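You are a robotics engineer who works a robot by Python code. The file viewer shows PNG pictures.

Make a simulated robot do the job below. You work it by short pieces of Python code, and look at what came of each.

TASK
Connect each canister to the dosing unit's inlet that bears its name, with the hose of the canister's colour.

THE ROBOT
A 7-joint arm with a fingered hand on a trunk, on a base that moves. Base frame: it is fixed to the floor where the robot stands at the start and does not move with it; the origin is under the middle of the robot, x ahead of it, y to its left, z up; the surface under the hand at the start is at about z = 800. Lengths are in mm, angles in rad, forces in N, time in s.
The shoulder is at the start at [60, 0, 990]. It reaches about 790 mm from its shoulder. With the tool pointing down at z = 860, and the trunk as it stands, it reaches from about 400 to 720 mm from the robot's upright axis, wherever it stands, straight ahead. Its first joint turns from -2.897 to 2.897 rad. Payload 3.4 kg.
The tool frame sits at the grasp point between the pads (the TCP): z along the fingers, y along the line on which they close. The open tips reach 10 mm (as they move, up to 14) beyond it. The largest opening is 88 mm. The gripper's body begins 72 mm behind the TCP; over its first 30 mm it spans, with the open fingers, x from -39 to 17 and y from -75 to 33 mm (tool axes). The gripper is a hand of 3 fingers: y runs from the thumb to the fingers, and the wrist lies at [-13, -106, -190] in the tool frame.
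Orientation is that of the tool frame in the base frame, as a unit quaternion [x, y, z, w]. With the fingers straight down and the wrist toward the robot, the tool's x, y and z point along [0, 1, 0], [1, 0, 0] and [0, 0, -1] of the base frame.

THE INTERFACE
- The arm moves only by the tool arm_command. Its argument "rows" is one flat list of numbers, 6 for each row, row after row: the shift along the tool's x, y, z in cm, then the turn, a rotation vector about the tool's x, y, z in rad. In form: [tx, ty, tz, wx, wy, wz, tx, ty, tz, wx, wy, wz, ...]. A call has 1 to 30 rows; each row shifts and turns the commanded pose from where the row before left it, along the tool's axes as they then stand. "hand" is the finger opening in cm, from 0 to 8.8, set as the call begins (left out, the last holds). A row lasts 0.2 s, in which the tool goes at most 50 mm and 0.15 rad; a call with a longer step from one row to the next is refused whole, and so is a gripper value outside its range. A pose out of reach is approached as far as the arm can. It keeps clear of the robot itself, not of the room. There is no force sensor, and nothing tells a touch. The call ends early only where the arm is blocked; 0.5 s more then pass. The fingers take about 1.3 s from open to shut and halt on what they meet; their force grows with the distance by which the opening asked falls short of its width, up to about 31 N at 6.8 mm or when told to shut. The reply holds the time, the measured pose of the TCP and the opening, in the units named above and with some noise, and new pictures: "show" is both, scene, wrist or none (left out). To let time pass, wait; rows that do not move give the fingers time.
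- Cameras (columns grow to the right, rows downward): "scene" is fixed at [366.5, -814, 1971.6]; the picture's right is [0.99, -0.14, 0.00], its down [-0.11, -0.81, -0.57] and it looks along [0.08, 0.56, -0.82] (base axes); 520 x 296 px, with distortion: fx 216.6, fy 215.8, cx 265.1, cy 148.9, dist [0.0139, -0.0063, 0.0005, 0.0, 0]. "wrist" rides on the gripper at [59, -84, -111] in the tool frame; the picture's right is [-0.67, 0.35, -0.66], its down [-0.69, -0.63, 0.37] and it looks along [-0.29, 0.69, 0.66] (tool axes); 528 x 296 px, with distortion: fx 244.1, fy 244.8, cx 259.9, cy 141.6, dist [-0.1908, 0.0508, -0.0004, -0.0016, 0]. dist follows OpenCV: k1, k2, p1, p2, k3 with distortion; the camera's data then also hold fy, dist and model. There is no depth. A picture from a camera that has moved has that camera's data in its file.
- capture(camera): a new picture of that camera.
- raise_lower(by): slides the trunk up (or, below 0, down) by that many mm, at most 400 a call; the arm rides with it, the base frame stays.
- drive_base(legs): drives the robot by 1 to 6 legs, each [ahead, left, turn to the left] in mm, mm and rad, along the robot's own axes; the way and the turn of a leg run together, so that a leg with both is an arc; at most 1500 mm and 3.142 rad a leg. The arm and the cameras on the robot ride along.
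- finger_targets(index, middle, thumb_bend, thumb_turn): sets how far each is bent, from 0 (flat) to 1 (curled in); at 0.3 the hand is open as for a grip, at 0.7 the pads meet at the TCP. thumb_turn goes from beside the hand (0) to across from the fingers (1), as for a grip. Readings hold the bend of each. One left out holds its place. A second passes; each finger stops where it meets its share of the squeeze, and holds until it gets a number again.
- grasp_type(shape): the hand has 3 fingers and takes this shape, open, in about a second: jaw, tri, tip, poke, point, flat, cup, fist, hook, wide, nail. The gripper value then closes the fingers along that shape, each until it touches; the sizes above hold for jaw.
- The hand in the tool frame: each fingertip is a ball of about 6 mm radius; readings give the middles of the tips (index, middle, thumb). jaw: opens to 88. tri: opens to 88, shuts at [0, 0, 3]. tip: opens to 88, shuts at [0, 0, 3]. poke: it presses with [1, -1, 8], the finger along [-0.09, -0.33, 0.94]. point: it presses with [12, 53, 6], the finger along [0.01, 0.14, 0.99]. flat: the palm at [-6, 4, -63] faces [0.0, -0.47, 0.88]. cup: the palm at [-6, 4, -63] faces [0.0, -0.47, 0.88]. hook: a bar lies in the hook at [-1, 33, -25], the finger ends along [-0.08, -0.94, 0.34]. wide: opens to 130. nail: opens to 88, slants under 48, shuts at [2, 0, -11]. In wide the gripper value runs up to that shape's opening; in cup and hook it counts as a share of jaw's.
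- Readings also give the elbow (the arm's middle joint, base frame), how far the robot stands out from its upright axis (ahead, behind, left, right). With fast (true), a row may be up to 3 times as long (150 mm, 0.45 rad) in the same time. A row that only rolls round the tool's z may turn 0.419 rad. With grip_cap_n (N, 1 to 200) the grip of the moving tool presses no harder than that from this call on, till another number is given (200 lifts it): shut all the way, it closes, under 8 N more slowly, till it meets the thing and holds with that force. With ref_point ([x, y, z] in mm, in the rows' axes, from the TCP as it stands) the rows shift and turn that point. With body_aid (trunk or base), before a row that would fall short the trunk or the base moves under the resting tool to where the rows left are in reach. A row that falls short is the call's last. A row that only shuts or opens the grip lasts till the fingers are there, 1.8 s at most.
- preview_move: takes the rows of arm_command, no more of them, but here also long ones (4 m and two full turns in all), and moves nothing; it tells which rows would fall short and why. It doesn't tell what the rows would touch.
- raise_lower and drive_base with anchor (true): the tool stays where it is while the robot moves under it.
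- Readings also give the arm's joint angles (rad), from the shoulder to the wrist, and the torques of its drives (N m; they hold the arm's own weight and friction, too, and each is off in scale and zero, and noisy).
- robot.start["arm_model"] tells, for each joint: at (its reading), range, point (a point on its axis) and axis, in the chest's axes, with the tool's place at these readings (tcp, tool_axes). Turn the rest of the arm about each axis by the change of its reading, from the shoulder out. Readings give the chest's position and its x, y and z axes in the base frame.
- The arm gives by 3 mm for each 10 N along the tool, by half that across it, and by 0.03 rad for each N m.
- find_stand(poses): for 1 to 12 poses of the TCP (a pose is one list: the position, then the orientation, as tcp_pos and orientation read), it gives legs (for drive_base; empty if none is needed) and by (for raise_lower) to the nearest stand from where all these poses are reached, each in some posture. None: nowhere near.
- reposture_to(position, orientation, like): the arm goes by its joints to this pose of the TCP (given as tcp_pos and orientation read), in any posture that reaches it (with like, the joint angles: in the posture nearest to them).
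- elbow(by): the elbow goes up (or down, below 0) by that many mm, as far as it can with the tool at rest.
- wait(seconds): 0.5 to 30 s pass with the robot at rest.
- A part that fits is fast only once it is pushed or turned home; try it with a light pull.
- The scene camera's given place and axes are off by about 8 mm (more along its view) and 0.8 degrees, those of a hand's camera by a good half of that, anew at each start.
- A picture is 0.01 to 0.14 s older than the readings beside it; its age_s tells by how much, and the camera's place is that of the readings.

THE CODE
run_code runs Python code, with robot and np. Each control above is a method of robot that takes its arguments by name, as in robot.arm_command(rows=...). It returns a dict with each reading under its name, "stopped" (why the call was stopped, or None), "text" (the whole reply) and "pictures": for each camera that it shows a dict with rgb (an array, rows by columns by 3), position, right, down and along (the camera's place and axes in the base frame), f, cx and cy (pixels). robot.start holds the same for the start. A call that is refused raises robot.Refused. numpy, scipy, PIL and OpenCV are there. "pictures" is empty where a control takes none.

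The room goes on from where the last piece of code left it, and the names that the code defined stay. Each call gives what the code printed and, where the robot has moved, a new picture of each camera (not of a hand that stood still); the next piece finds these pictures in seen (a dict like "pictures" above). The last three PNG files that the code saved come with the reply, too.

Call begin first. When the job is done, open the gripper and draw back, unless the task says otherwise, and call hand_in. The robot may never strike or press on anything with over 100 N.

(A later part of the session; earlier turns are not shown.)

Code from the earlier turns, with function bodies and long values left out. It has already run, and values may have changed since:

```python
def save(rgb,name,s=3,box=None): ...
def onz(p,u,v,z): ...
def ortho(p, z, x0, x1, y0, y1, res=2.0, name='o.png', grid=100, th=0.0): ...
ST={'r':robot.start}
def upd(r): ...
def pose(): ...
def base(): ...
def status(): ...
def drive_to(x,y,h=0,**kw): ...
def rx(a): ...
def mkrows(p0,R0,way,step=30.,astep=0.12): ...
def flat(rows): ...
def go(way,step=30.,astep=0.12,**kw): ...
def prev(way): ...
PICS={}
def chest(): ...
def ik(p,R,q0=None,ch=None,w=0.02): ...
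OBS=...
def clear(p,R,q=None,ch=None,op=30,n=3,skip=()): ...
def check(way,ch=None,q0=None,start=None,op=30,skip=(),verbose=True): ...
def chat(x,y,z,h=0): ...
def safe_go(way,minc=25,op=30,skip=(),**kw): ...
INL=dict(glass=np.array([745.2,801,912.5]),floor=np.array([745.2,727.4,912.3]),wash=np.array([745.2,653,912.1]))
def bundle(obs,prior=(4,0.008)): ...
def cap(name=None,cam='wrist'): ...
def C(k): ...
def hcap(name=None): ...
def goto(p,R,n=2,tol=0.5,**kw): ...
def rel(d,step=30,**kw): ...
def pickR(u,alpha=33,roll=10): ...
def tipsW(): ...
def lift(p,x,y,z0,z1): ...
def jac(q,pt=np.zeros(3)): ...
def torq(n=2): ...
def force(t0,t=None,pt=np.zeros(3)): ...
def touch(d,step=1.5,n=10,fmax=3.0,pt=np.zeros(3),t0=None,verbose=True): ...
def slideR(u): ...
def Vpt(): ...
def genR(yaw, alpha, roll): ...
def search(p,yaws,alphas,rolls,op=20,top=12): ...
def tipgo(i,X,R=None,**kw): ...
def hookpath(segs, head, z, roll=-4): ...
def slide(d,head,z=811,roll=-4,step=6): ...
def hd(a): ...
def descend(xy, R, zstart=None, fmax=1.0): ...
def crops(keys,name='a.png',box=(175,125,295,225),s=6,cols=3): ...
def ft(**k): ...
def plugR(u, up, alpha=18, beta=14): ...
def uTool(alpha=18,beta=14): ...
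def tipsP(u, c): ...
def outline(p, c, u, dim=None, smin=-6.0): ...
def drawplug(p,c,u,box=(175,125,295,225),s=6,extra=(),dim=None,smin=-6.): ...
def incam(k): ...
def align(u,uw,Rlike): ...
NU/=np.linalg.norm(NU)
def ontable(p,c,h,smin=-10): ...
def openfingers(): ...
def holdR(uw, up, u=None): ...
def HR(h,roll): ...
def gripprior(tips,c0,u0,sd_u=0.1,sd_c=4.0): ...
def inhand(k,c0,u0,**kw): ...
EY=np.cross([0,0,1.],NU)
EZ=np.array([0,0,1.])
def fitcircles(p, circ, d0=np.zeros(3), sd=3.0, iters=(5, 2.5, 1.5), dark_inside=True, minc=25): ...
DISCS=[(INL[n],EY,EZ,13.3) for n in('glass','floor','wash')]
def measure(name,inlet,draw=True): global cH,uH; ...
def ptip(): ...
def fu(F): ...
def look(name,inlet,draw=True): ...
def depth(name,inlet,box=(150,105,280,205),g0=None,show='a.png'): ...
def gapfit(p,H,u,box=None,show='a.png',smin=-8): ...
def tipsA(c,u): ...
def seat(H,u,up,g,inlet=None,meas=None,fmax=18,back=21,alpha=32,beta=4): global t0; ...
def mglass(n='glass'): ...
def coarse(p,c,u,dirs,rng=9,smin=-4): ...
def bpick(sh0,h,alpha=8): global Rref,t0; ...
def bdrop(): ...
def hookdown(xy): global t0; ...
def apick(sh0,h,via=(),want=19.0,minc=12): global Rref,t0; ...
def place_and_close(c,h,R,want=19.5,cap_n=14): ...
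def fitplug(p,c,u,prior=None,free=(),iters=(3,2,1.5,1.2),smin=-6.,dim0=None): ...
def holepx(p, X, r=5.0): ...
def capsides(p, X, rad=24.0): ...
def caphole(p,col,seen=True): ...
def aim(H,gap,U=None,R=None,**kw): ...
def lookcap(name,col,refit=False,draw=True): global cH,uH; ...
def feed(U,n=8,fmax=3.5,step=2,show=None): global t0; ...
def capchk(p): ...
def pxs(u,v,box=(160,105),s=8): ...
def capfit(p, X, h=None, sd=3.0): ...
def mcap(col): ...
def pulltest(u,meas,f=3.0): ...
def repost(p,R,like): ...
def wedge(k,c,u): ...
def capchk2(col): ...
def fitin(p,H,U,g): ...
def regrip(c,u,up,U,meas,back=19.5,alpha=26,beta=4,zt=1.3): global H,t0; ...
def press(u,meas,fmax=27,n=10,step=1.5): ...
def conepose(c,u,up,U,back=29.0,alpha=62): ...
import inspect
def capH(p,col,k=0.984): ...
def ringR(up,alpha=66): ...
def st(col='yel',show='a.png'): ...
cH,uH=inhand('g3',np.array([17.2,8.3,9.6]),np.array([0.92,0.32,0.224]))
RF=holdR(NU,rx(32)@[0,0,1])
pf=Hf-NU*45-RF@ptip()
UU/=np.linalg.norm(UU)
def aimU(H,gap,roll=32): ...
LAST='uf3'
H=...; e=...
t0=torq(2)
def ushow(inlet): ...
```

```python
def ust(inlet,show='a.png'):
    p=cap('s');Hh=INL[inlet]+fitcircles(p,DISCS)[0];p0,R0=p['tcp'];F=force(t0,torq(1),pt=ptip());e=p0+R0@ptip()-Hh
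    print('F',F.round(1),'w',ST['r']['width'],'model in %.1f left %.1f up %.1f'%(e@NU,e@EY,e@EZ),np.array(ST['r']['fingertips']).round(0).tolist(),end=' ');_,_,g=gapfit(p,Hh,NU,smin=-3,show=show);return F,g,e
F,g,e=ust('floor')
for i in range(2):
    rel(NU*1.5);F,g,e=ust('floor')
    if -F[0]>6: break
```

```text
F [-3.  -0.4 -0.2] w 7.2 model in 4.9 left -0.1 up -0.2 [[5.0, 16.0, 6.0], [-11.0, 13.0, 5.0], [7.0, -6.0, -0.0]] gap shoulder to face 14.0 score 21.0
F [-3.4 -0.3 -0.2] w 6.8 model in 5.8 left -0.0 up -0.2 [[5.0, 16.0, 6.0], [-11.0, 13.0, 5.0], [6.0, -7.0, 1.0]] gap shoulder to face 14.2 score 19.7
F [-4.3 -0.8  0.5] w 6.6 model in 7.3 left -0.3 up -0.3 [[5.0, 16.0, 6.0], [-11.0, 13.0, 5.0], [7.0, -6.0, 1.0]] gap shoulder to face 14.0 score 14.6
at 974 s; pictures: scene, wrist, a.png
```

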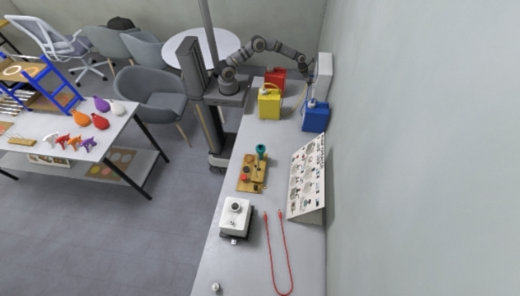

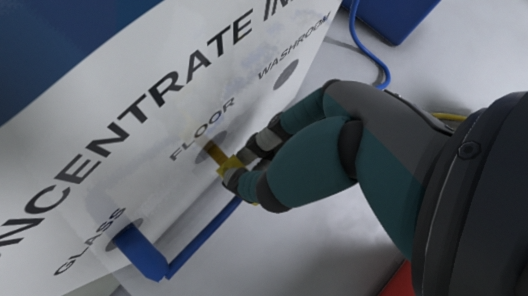

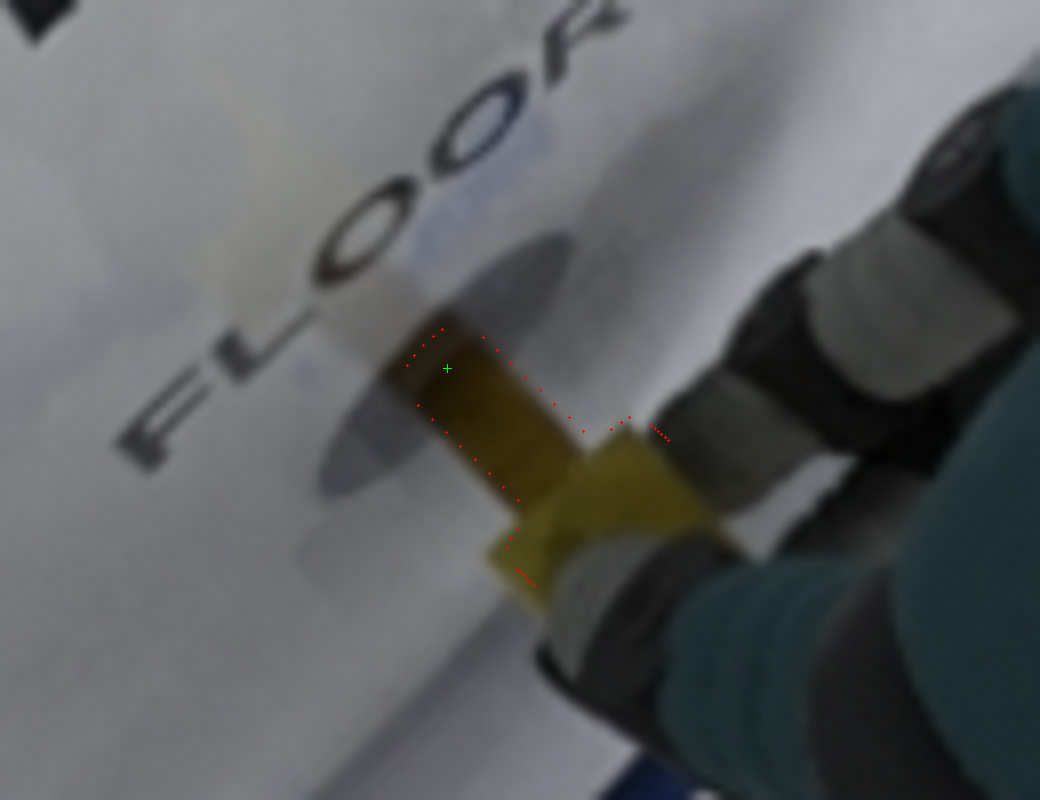

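```python
cap('uf4')
rel(-NU*5,step=2);print(force(t0,torq(1)).round(1));rel(-NU*9,step=3)
cH=cH-uH*5
p,H,e,uw=measure('uf5','floor');LAST='uf5';print('wedge',wedge('uf5',cH,uH),ST['r']['fingertips'])
```

```text
[-0.1 -0.1  0.2]
in hand: shoulder [ 9.1  2.1 13.1] u [0.912 0.111 0.394] tip [23.7  3.9 19.4] rms 0.15 fingers s [ -6.1 -19.8  -7.4] d [11.5 12.2 11.9] r 3.69 7.68
face shift [0.2 1.  0.1] [37 46 48] 0.17 0.43 | tip-hole: in -12.7 left 8.0 up -3.8 tilt left 8.8 up 0.6
wedge 9.1 [[4.7, 11.4, 5.1], [-10.3, 12.0, 4.8], [7.2, -1.5, -0.3]]
at 978 s; pictures: scene, wrist, a.png
```

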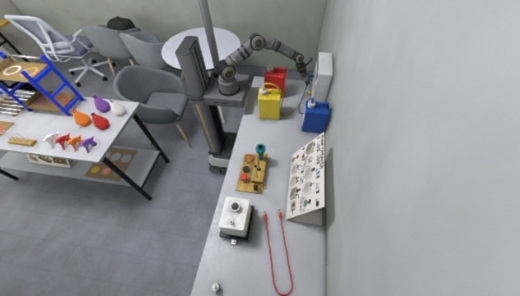

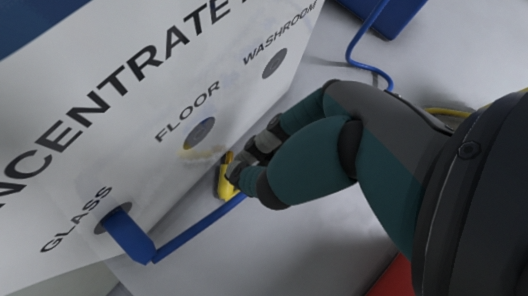

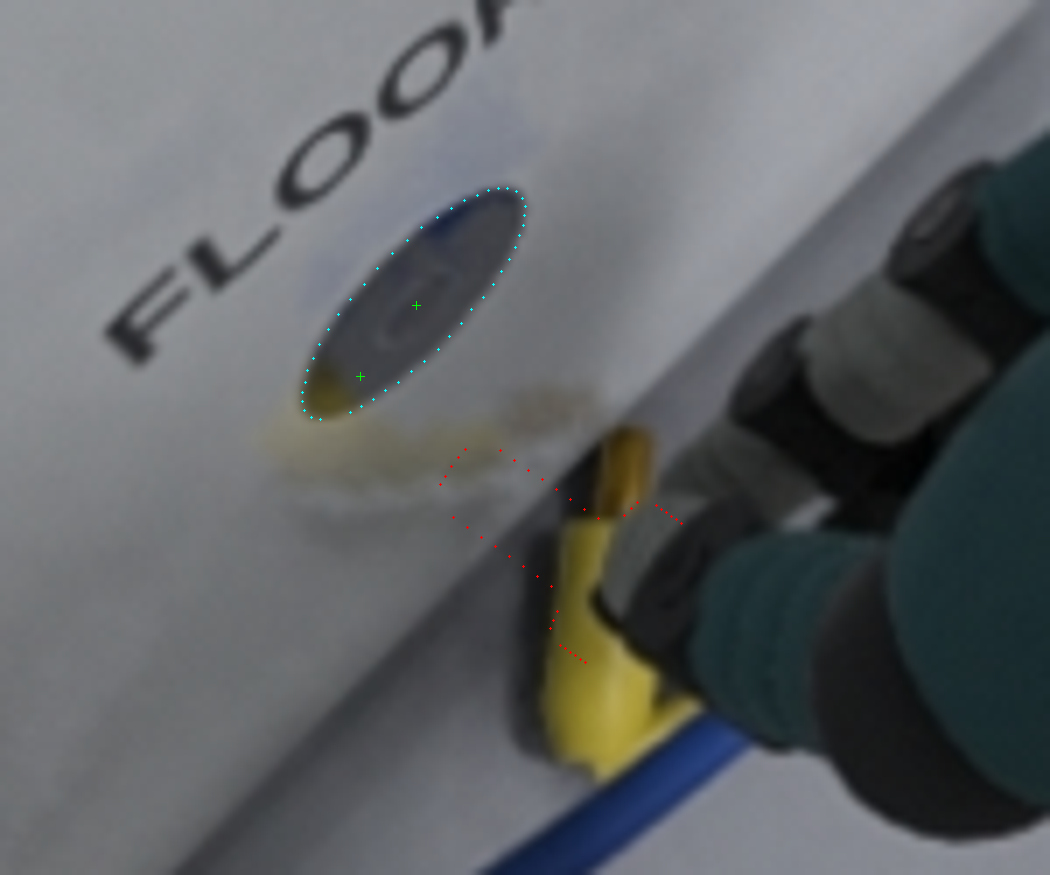

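```python
upd(robot.arm_command(rows=[0]*6,hand=2.0,grip_cap_n=200))
p0,R0=pose();go([([655,725,935],None)],step=15);pa=cap('yd1')
go([([650,760,950],rx(-12)@R0)],step=15);pb=cap('yd2');status()
save(pa['rgb'],'a.png',2);save(pb['rgb'],'b.png',2)
ps=cap('sc',cam='scene');save(ps['rgb'],'c.png',7,box=(215,25,355,165))
```

```text
t 981.0 tcpT [650.  758.5 948.8] x [0.913 0.122 0.39 ] y [ 0.237 -0.936 -0.261] z [ 0.333  0.331 -0.883] w 18.9 
 q [-0.927, 0.862, -0.49, 1.297, -0.178, 0.88, 2.238] base [ 87.064 506.566  -0.001] chestz 1111.7 elbow [ 290.  669. 1260.]
at 981 s; pictures: scene, wrist, a.png, b.png, c.png
```

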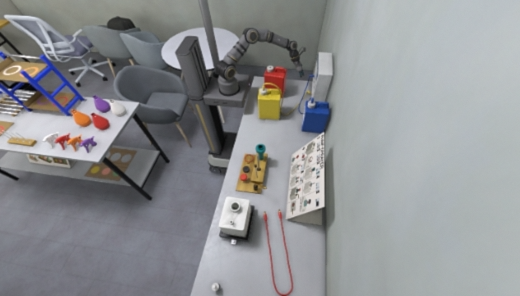

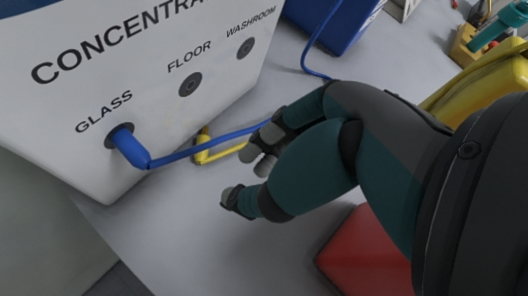

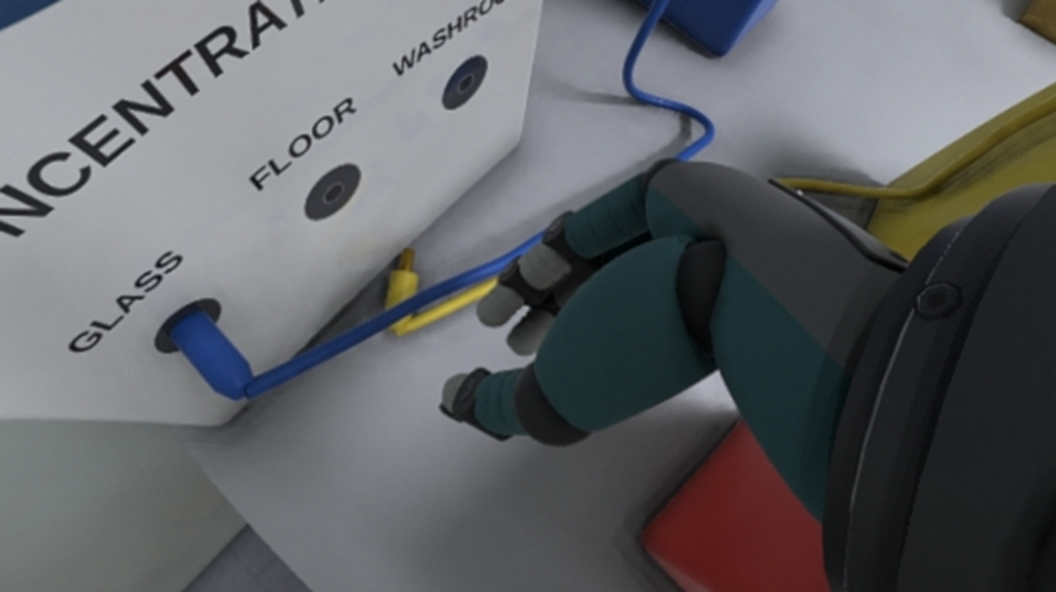

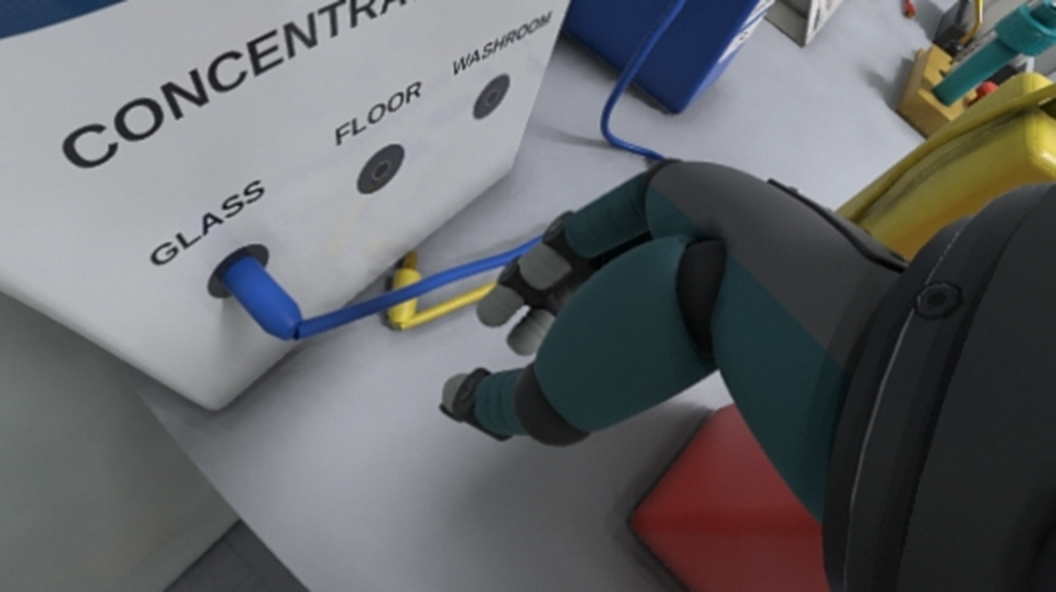

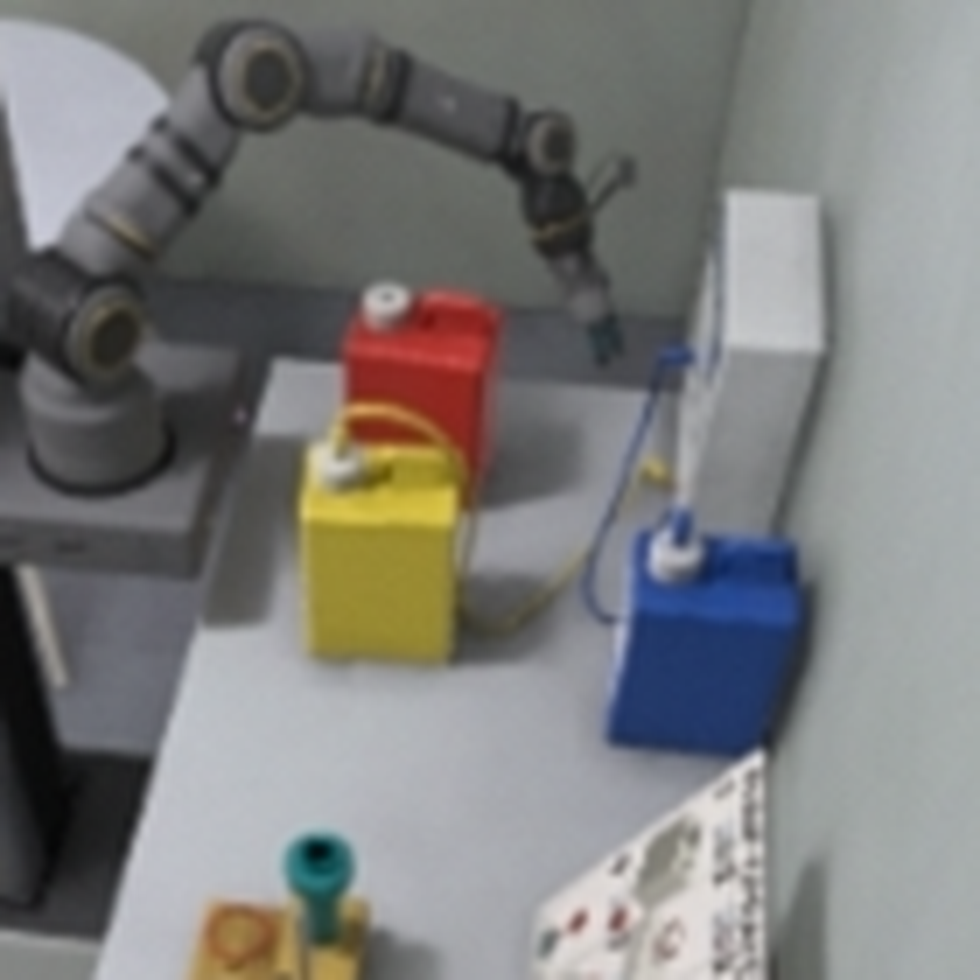

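```python
p0,R0=pose()
X=onz(pb,203,139,807.7);print('plug',X, onz(pb,200,164,805),onz(pb,205,127,807))
safe_go([([610,660,1010],genR(10,10,-10))],op=20,step=20);pc=cap('yd3')
safe_go([([600,560,1060],genR(50,10,-10))],op=20,step=20);pd=cap('yd4');status()
save(pc['rgb'],'a.png',2);save(pd['rgb'],'b.png',2)
ortho(pc,805,500,780,400,820,0.5,'c.png',50);
```

```text
plug [732.021 711.256 807.7  ] [711.625 736.369 805.   ] [742.713 697.219 807.   ]
t 985.5 tcpT [ 598.2  557.1 1061.6] x [0.655 0.737 0.167] y [ 0.755 -0.634 -0.166] z [-0.017  0.235 -0.972] w 18.9 
 q [-0.614, 0.19, -0.489, 1.836, -0.262, 0.724, 1.08] base [ 87.064 506.566  -0.001] chestz 1111.7 elbow [ 217.  542. 1359.]
at 985 s; pictures: scene, wrist, a.png, b.png, c.png
```

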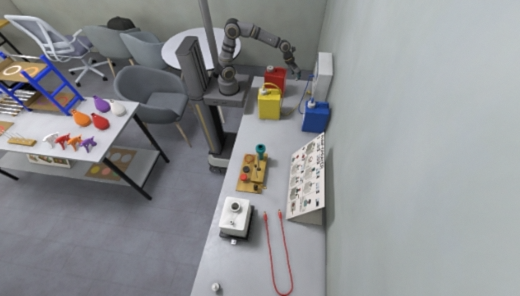

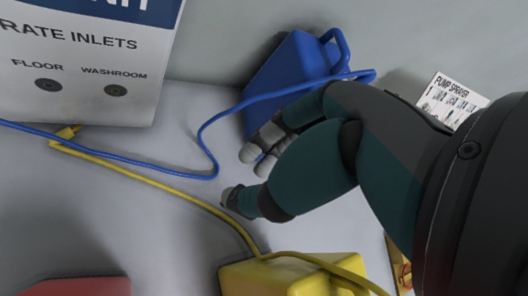

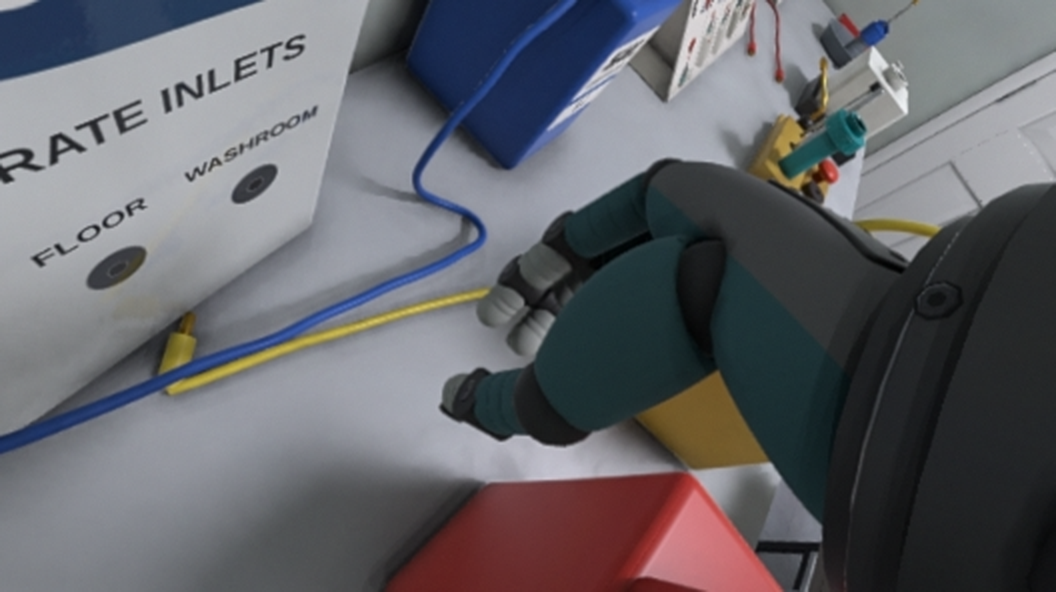

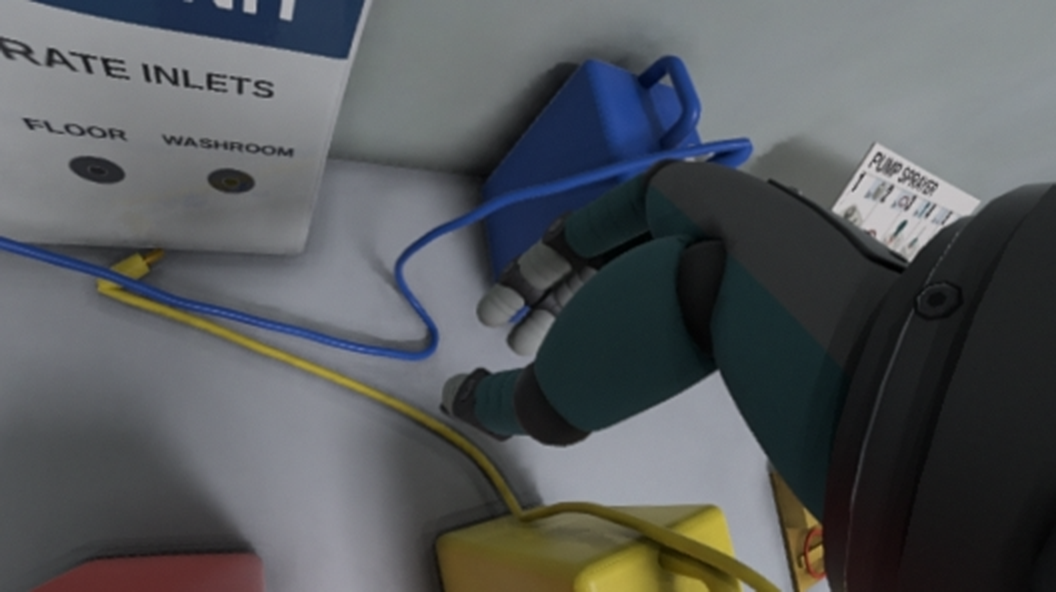

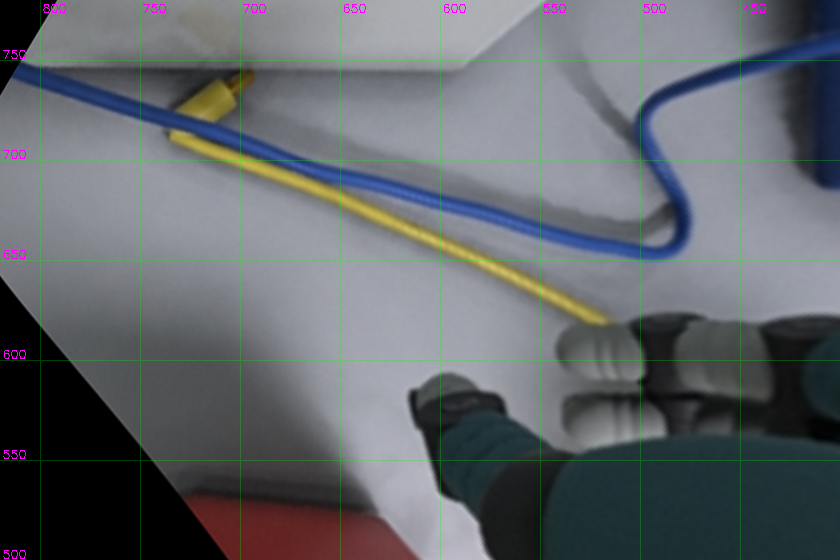

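```python
OBS['yeltop']=(np.array([376,420,1000]),np.array([515,468,1045]));OBS['yelarch']=(np.array([395,430,1045]),np.array([500,465,1085]))
q0=np.array([-0.3,0.8,-0.1,1.4,0,0.6,0.6]);ch=chest()
for hh in (0,30,60,75,90,105):
    print('heading',hh);R=plugR(hd(hh),[0,0,1],16,14)
    for x in (620,650,680):
        row=[]
        for y in (440,470,500,530,560,590,620):
            P=np.array([x,y,811.]);q,e=ik(P,R,q0+[0,0,0,0,0,0,np.radians(60-hh)],ch);c_=clear(P,R,q,ch,30,1,('table',))[0];row.append('%4d %-7s'%(c_[0],c_[1][:4]+c_[2][:2]) if e<1 else '   -        ')
        print(x,' '.join(row))
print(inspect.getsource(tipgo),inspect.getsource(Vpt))
```

```text
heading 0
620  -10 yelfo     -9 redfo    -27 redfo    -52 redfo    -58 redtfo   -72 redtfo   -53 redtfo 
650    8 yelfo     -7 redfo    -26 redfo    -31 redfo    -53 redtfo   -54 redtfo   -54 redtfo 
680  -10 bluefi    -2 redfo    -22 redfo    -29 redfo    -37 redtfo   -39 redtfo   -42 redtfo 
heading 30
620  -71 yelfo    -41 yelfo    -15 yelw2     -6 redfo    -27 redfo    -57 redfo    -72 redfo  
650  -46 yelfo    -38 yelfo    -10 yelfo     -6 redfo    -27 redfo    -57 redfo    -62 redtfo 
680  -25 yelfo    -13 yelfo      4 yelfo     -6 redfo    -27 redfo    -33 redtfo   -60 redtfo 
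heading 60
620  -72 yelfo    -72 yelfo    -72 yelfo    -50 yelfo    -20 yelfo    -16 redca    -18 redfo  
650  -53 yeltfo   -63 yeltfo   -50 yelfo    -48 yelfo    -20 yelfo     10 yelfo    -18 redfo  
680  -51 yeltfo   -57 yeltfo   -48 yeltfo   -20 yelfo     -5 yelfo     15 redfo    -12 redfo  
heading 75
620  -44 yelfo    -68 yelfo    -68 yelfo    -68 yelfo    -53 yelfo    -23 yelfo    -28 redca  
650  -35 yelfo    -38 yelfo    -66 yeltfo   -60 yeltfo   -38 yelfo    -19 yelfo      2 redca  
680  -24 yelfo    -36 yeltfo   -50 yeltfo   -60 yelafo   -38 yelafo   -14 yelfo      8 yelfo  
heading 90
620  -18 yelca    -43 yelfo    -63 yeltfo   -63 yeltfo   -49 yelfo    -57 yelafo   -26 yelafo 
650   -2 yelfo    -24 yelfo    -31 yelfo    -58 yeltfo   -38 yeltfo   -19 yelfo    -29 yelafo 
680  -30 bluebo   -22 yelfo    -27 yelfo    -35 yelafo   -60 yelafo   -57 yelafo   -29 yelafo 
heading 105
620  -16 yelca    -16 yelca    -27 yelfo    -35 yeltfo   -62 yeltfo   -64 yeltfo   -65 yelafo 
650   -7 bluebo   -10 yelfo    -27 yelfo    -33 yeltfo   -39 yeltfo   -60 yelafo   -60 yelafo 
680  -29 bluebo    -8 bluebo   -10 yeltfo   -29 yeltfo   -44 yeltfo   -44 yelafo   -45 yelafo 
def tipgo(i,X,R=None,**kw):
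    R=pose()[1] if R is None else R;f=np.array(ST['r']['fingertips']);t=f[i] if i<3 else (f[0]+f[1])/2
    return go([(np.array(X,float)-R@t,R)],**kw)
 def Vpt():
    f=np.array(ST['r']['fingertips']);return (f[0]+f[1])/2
at 985 s; pictures: none, as the robot has not moved
```

```python
def best(P,R,bases,op=28,q0=np.array([0,0.8,0,1.4,0,0.6,0.])):
    out=[]
    for b in bases:
        ch=chat(*b);q,e=ik(P,R,q0,ch)
        if e<1: out.append((clear(P,R,q,ch,op,1,('table',))[0],b))
    return max(out) if out else None
print(chest(),base())
bases=[(88,y,z) for y in (500,540,570,600) for z in (1112,1200)]
for P in ([660,600,811.],[645,570,811.],[675,630,811.]):
    for al in (-8,0,8):
        for ro in (0,-10):
            print(P,al,ro,best(np.array(P),genR(67,al,ro),bases))
```

```text
(array([  84.258,  508.657, 1111.7  ]), array([[ 1.   ,  0.   , -0.   ],
       [-0.   ,  1.   ,  0.001],
       [ 0.   , -0.001,  1.   ]])) [ 87.064 506.566  -0.001]
[660, 600, 811.0] -8 0 ((-38, 'redtop', 'fore'), (88, 600, 1200))
[660, 600, 811.0] -8 -10 ((-3, 'redtop', 'fore'), (88, 600, 1200))
[660, 600, 811.0] 0 0 ((-26, 'redtop', 'fore'), (88, 600, 1200))
[660, 600, 811.0] 0 -10 ((6, 'redtop', 'fore'), (88, 500, 1200))
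[660, 600, 811.0] 8 0 ((-24, 'red', 'fore'), (88, 600, 1200))
[660, 600, 811.0] 8 -10 ((9, 'red', 'fore'), (88, 600, 1200))
[645, 570, 811.0] -8 0 ((-29, 'red', 'fore'), (88, 540, 1200))
[645, 570, 811.0] -8 -10 ((6, 'redtop', 'fore'), (88, 500, 1200))
[645, 570, 811.0] 0 0 ((-21, 'red', 'fore'), (88, 600, 1200))
[645, 570, 811.0] 0 -10 ((11, 'red', 'fore'), (88, 600, 1200))
[645, 570, 811.0] 8 0 ((0, 'red', 'fore'), (88, 600, 1200))
[645, 570, 811.0] 8 -10 ((23, 'red', 'fore'), (88, 600, 1200))
[675, 630, 811.0] -8 0 ((-27, 'redtop', 'fore'), (88, 600, 1200))
[675, 630, 811.0] -8 -10 ((5, 'redtop', 'fore'), (88, 600, 1200))
[675, 630, 811.0] 0 0 ((-32, 'redtop', 'fore'), (88, 600, 1200))
[675, 630, 811.0] 0 -10 ((1, 'redtop', 'fore'), (88, 600, 1200))
[675, 630, 811.0] 8 0 ((-23, 'redtop', 'fore'), (88, 600, 1200))
[675, 630, 811.0] 8 -10 ((6, 'redtop', 'fore'), (88, 600, 1200))
at 985 s; pictures: none, as the robot has not moved
```

```python
TIP=np.array([12,52,0.])
def clearP(P,R,q,ch,n=1):
    c_=clear(P,R,q,ch,30,n,('table',));return c_
res=[]
for bx,by in ((100,140),(100,200)):
  ch=chat(bx,by,1112);q=np.array([0.2,1.0,0,1.1,0,1.0,-1.8])
  for yaw in (160,170,180,190):
    for al in (-6,0,6):
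      for ro in (-10,-3,4):
        R=genR(yaw,al,ro);P=np.array([612,548,807])-R@TIP;qq,e=ik(P,R,q,ch)
        if e<1: res.append((clearP(P,R,qq,ch,3),bx,by,yaw,al,ro,qq.round(2)))
res.sort(key=lambda t:-t[0][0][0])
for r_ in res[:8]: print(r_)
p=C('yd4');print([onz(p,u_/2,v_/2,804).round(0) for u_,v_ in [(200,323),(300,365),(380,398),(440,430),(480,460),(505,495)]])
```

```text
([(15, 'blue', 'fore'), (16, 'yel', 'cam'), (18, 'bluetop', 'fore')], 100, 140, 180, -6, -3, array([-0.34,  1.26,  0.36,  0.99,  0.3 ,  0.6 , -1.44]))
([(15, 'blue', 'fore'), (16, 'yel', 'cam'), (18, 'bluetop', 'fore')], 100, 200, 180, -6, -3, array([-0.16,  1.17,  0.41,  1.21,  0.32,  0.55, -1.58]))
([(14, 'blue', 'fore'), (16, 'yel', 'cam'), (19, 'bluetop', 'fore')], 100, 140, 180, -6, 4, array([-0.21,  1.3 ,  0.49,  1.05,  0.36,  0.54, -1.61]))
([(14, 'blue', 'fore'), (16, 'yel', 'cam'), (19, 'bluetop', 'fore')], 100, 200, 180, -6, 4, array([-0.03,  1.23,  0.54,  1.24,  0.36,  0.51, -1.74]))
([(8, 'yeltop', 'fore'), (16, 'yel', 'cam'), (19, 'blue', 'fore')], 100, 140, 180, -6, -10, array([-0.45,  1.26,  0.24,  0.89,  0.22,  0.7 , -1.28]))
([(8, 'yeltop', 'fore'), (14, 'yelarch', 'fore'), (16, 'yel', 'cam')], 100, 200, 180, -6, -10, array([-0.29,  1.14,  0.29,  1.16,  0.25,  0.62, -1.42]))
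([(7, 'yeltop', 'fore'), (8, 'yel', 'cam'), (20, 'blue', 'fore')], 100, 140, 170, 0, -10, array([-0.46,  1.25,  0.2 ,  0.92,  0.27,  0.7 , -1.08]))
([(7, 'yeltop', 'fore'), (8, 'yel', 'cam'), (14, 'yelarch', 'fore')], 100, 200, 170, 0, -10, array([-0.31,  1.12,  0.24,  1.17,  0.31,  0.62, -1.24]))
[array([685., 664., 804.]), array([652., 592., 804.]), array([623., 532., 804.]), array([592., 485., 804.]), array([564., 454., 804.]), array([532., 436., 804.])]
at 985 s; pictures: none, as the robot has not moved
```

```python
r=safe_go([([570,557,1200],genR(90,0,0))],op=20);status()
r=drive_to(92,190);status();print(r['stopped'])
r=upd(robot.grasp_type(shape='point'));print(r['fingertips'],r['bend'])
TIP=np.array(r['fingertips'][0]);RH=genR(180,-6,0)
way=[([590,330,1180],genR(135,0,0)),(np.array([612,538,1130])-RH@TIP,RH),(np.array([612,538,950])-RH@TIP,RH),(np.array([612,538,807])-RH@TIP,RH),(np.array([612,400,807])-RH@TIP,RH),(np.array([600,250,807])-genR(170,-6,-15)@TIP,genR(170,-6,-15))]
res=check(way,skip=('table',));prev(way)
```

```text
t 987.5 tcpT [ 572.8  559.5 1201.3] x [0.001 1.    0.008] y [ 1.    -0.001 -0.004] z [-0.004  0.008 -1.   ] w 18.9 
 q [-0.59, -0.087, -0.445, 1.7, -0.145, 0.887, 0.192] base [ 87.064 506.566  -0.001] chestz 1111.7 elbow [ 159.  498. 1375.]
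t 989.7 tcpT [ 577.   243.  1202.4] x [-0.003  1.     0.006] y [ 1.     0.003 -0.005] z [-0.005  0.006 -1.   ] w 18.9 
 q [-0.59, -0.087, -0.445, 1.702, -0.145, 0.887, 0.19] base [ 89.749 186.953   0.002] chestz 1110.7 elbow [ 167.  181. 1371.]
None
[[12.4, 55.2, -1.0], [-8.7, -8.0, -42.5], [15.0, 28.7, -22.4]] [0.27, 0.96, 0.99, 0.63]
  -> [ 590.  330. 1180.] ikerr 0.0 q [-0.55  0.13 -0.45  1.55  0.52  1.   -0.84] worst (127, 'bluetop', 'fi')
  -> [ 624.  483. 1130.] ikerr 0.0 q [-0.49  0.69 -0.21  0.9   0.74  1.29 -1.37] worst (92, 'bluetop', 'th')
  -> [624. 483. 950.] ikerr 0.0 q [-0.45  0.83 -0.12  1.25  0.87  0.9  -1.72] worst (24, 'bluetop', 'cuff')
  -> [624. 483. 807.] ikerr 0.0 q [-0.39  1.16 -0.02  1.17  0.98  0.71 -1.95] worst (14, 'blue', 'fore')
  -> [624. 345. 807.] ikerr 0.0 q [-0.12  1.04 -0.03  1.4   1.    0.81 -2.25] worst (14, 'blue', 'fore')
  -> [603. 195. 822.] ikerr 0.0 q [-0.08  0.87 -0.23  1.62  0.89  0.74 -2.2 ] worst (34, 'blue', 'body2')
every row is in reach
fingertips at the last pose, as now bent (base frame): [[645.0, 68.0, 808.0], [638.0, 18.0, 866.0], [631.0, 52.0, 835.0]]
at 991 s; pictures: scene, wrist
```

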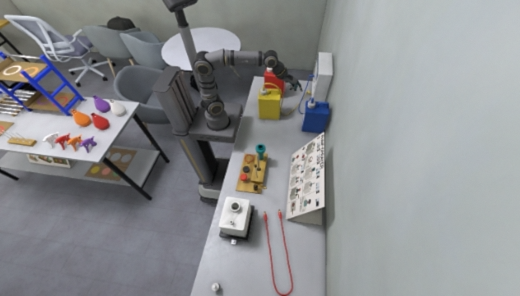

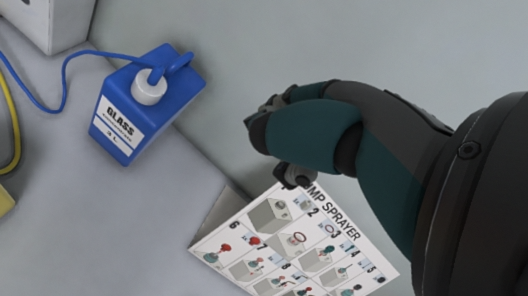

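```python
for w in way[:3]:
    r=safe_go([w],minc=12,skip=('table',))
    if r is None: break
    status();print(clear(*pose(),r['joint angles'],skip=('table',)))
p=cap('hk1');save(p['rgb'],'a.png',2);ortho(p,804,500,780,380,800,0.5,'b.png',50);
```

```text
t 993.5 tcpT [ 589.2  328.5 1179. ] x [-0.705  0.709 -0.002] y [ 0.709  0.705 -0.003] z [-0.001 -0.004 -1.   ] w 0.0 
 q [-0.567, 0.133, -0.466, 1.546, 0.525, 1.0, -0.841] base [ 89.692 187.145   0.002] chestz 1110.7 elbow [ 214.  212. 1362.]
[(126, 'bluetop', 'fi'), (167, 'yelarch', 'fi'), (184, 'yeltop', 'fi')]
t 996.1 tcpT [ 622.9  483.7 1131.9] x [-0.994 -0.001 -0.108] y [-0.002  1.     0.003] z [ 0.108  0.004 -0.994] w 0.0 
 q [-0.485, 0.686, -0.209, 0.906, 0.74, 1.285, -1.377] base [ 89.692 187.145   0.002] chestz 1110.7 elbow [ 321.  271. 1294.]
[(94, 'bluetop', 'th'), (129, 'yelarch', 'th'), (144, 'yeltop', 'th')]
t 998.0 tcpT [623.6 482.6 951.3] x [-0.995  0.002 -0.099] y [0.002 1.    0.   ] z [ 0.099  0.    -0.995] w 0.0 
 q [-0.457, 0.831, -0.134, 1.246, 0.878, 0.915, -1.723] base [ 89.692 187.145   0.002] chestz 1109.8 elbow [ 341.  279. 1262.]
[(24, 'bluetop', 'cuff'), (29, 'yeltop', 'cam'), (44, 'yelarch', 'cam')]
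at 998 s; pictures: scene, wrist, a.png, b.png
```

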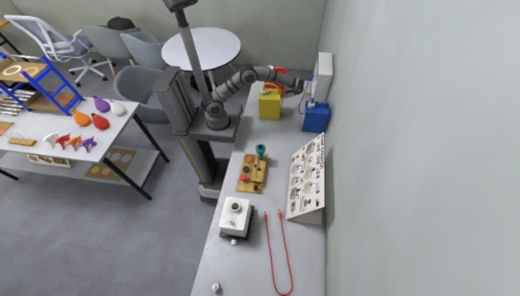

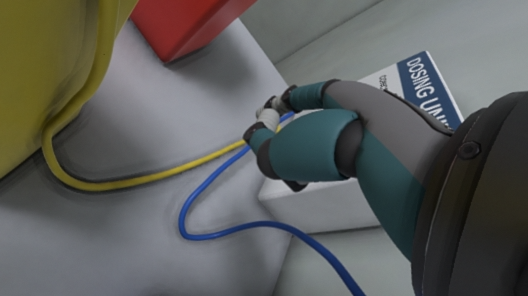

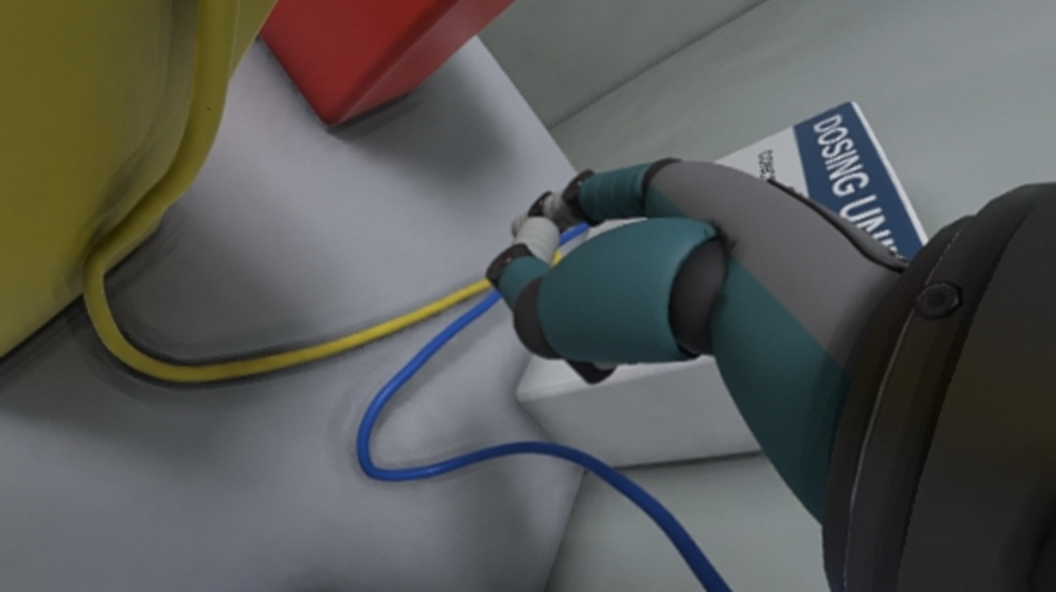

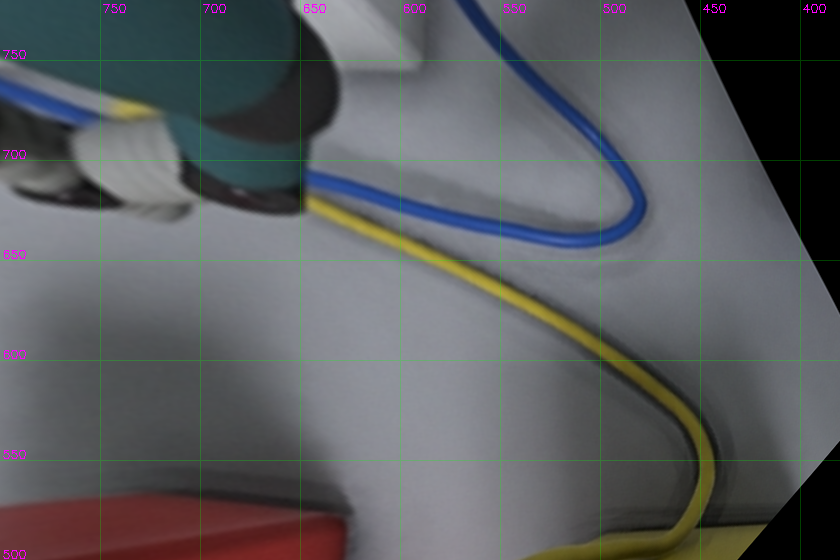

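```python
t0=torq(2)
for z in (890,850,822):
    tipgo(0,[611,540,z],RH,step=15);print(z,force(t0,torq(1)).round(1),clear(*pose(),ST['r']['joint angles'],skip=('table',)))
a=tipsW()[0];rel([611-a[0],540-a[1],813-a[2]])
t0=touch([0,0,-1],1.2,8,1.0);rel([0,0,0.9]);zt=tipsW()[0,2];print(tipsW()[0])
for y in (510,480,450,420):
    tipgo(0,[610,y,zt],RH,step=6);print(tipsW()[0].round(1),force(t0,torq(1)).round(1))
p=cap('hk2');save(p['rgb'],'a.png',2)
ps=cap('sc',cam='scene');save(ps['rgb'],'b.png',7,box=(215,25,355,165))
```

```text
890 [ 0.6  0.5 -0.4] [(15, 'bluetop', 'fore'), (18, 'yel', 'cam'), (21, 'blue', 'cuff')]
850 [ 0.4  0.2 -0.2] [(14, 'yel', 'cam'), (18, 'bluetop', 'fore'), (22, 'blue', 'w2')]
822 [ 0.6  0.4 -0.4] [(13, 'blue', 'fore'), (16, 'bluetop', 'fore'), (16, 'yel', 'cam')]
0 [623.  486.5 813.9] F [-0.1 -0.  -0. ] w 0.0 tipz [812.4 863.7 835.1]
1 [622.6 487.4 812.9] F [-0.1  0.1 -0.2] w 0.0 tipz [811.4 862.7 834.1]
2 [622.4 486.9 811.9] F [-0.   0.1 -0.1] w 0.0 tipz [810.4 861.7 833.1]
3 [621.5 487.4 811.2] F [-0.1  0.   0. ] w 0.0 tipz [809.7 861.  832.4]
4 [622.6 487.3 809.9] F [-0.1 -0.1 -0. ] w 0.0 tipz [808.4 859.7 831.1]
5 [622.8 485.4 808.7] F [-0.2 -0.2  0. ] w 0.0 tipz [807.2 858.5 829.9]
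6 [622.4 485.9 807.3] F [-0.1  0.  -0. ] w 0.0 tipz [805.8 857.1 828.5]
7 [623.4 488.1 807. ] F [-0.1 -0.1 -0.1] w 0.0 tipz [805.5 856.8 828.2]
[610.73  541.447 805.495]
[609.5 508.3 805.4] [0.  0.  0.1]
[610.6 480.2 803.8] [0.3 0.2 0.6]
[610.9 450.4 805.8] [0.4 0.  0.7]
[607.  419.5 806.9] [0.5 0.  0.9]
at 1027 s; pictures: scene, wrist, a.png, b.png
```

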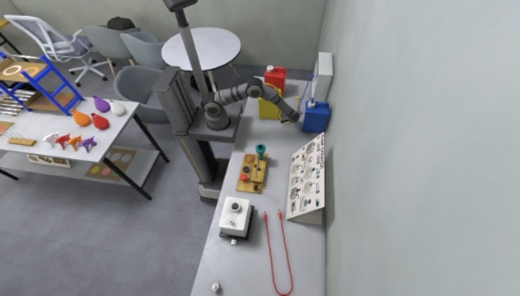

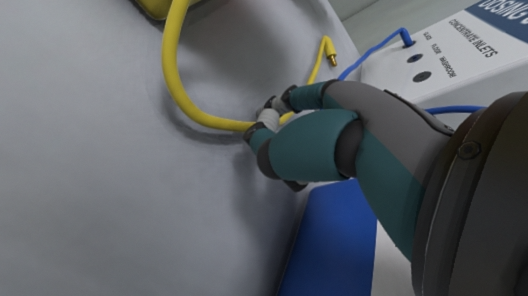

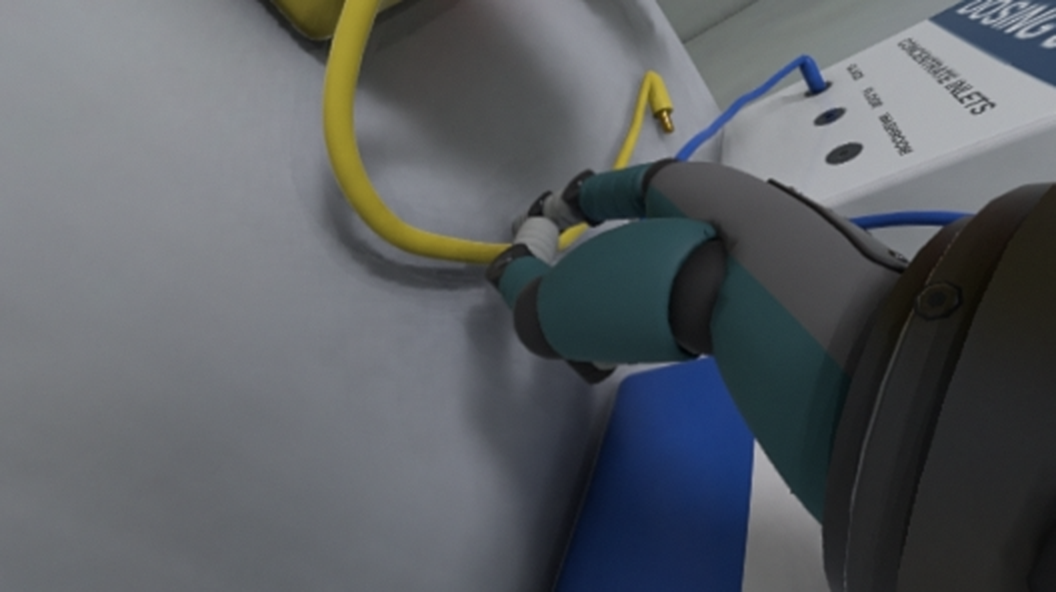

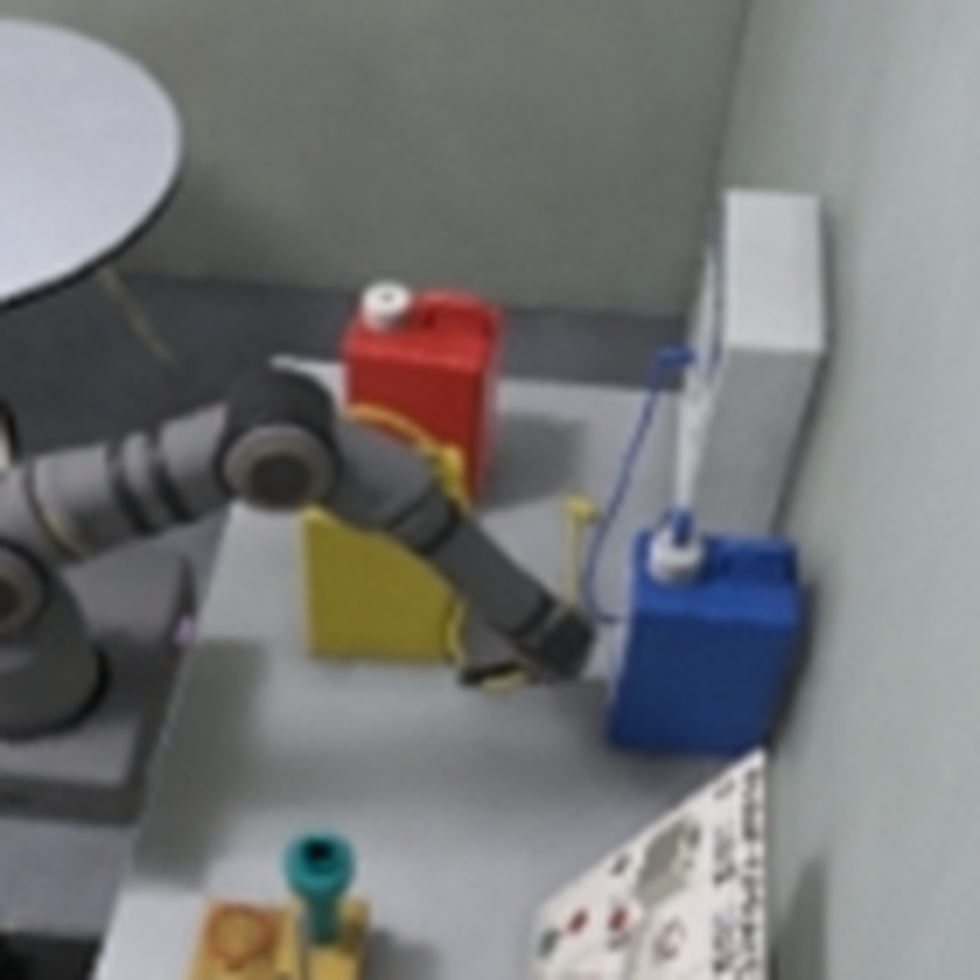

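```python
for y,R in ((380,RH),(340,genR(178,-6,-4)),(300,genR(174,-6,-9)),(260,genR(168,-6,-14)),(220,genR(160,-6,-17))):
    w=[(np.array([606,y,806.0])-R@TIP,R)]
    r=safe_go(w,minc=10,skip=('table',),step=7,astep=0.03)
    if r is None: break
    F=force(t0,torq(1));print(tipsW()[0].round(1),F.round(1),clear(*pose(),ST['r']['joint angles'],skip=('table',)))
    if np.linalg.norm(F)>3: break
p=cap('hk3');save(p['rgb'],'a.png',2)
ps=cap('sc',cam='scene');save(ps['rgb'],'b.png',7,box=(215,45,355,185))
```

```text
[609.4 376.7 803.3] [0.7 0.4 2. ] [(32, 'blue', 'cuff'), (79, 'bluetop', 'w2'), (86, 'card3', 'fore')]
[605.6 338.  805.6] [1.1 0.5 1. ] [(41, 'blue', 'body2'), (73, 'card3', 'fore'), (80, 'card2', 'fore')]
[607.2 299.  805. ] [0.8 1.1 3.2] [(54, 'blue', 'body2'), (67, 'card3', 'fore'), (75, 'card2', 'w2')]
at 1035 s; pictures: scene, wrist, a.png, b.png
```

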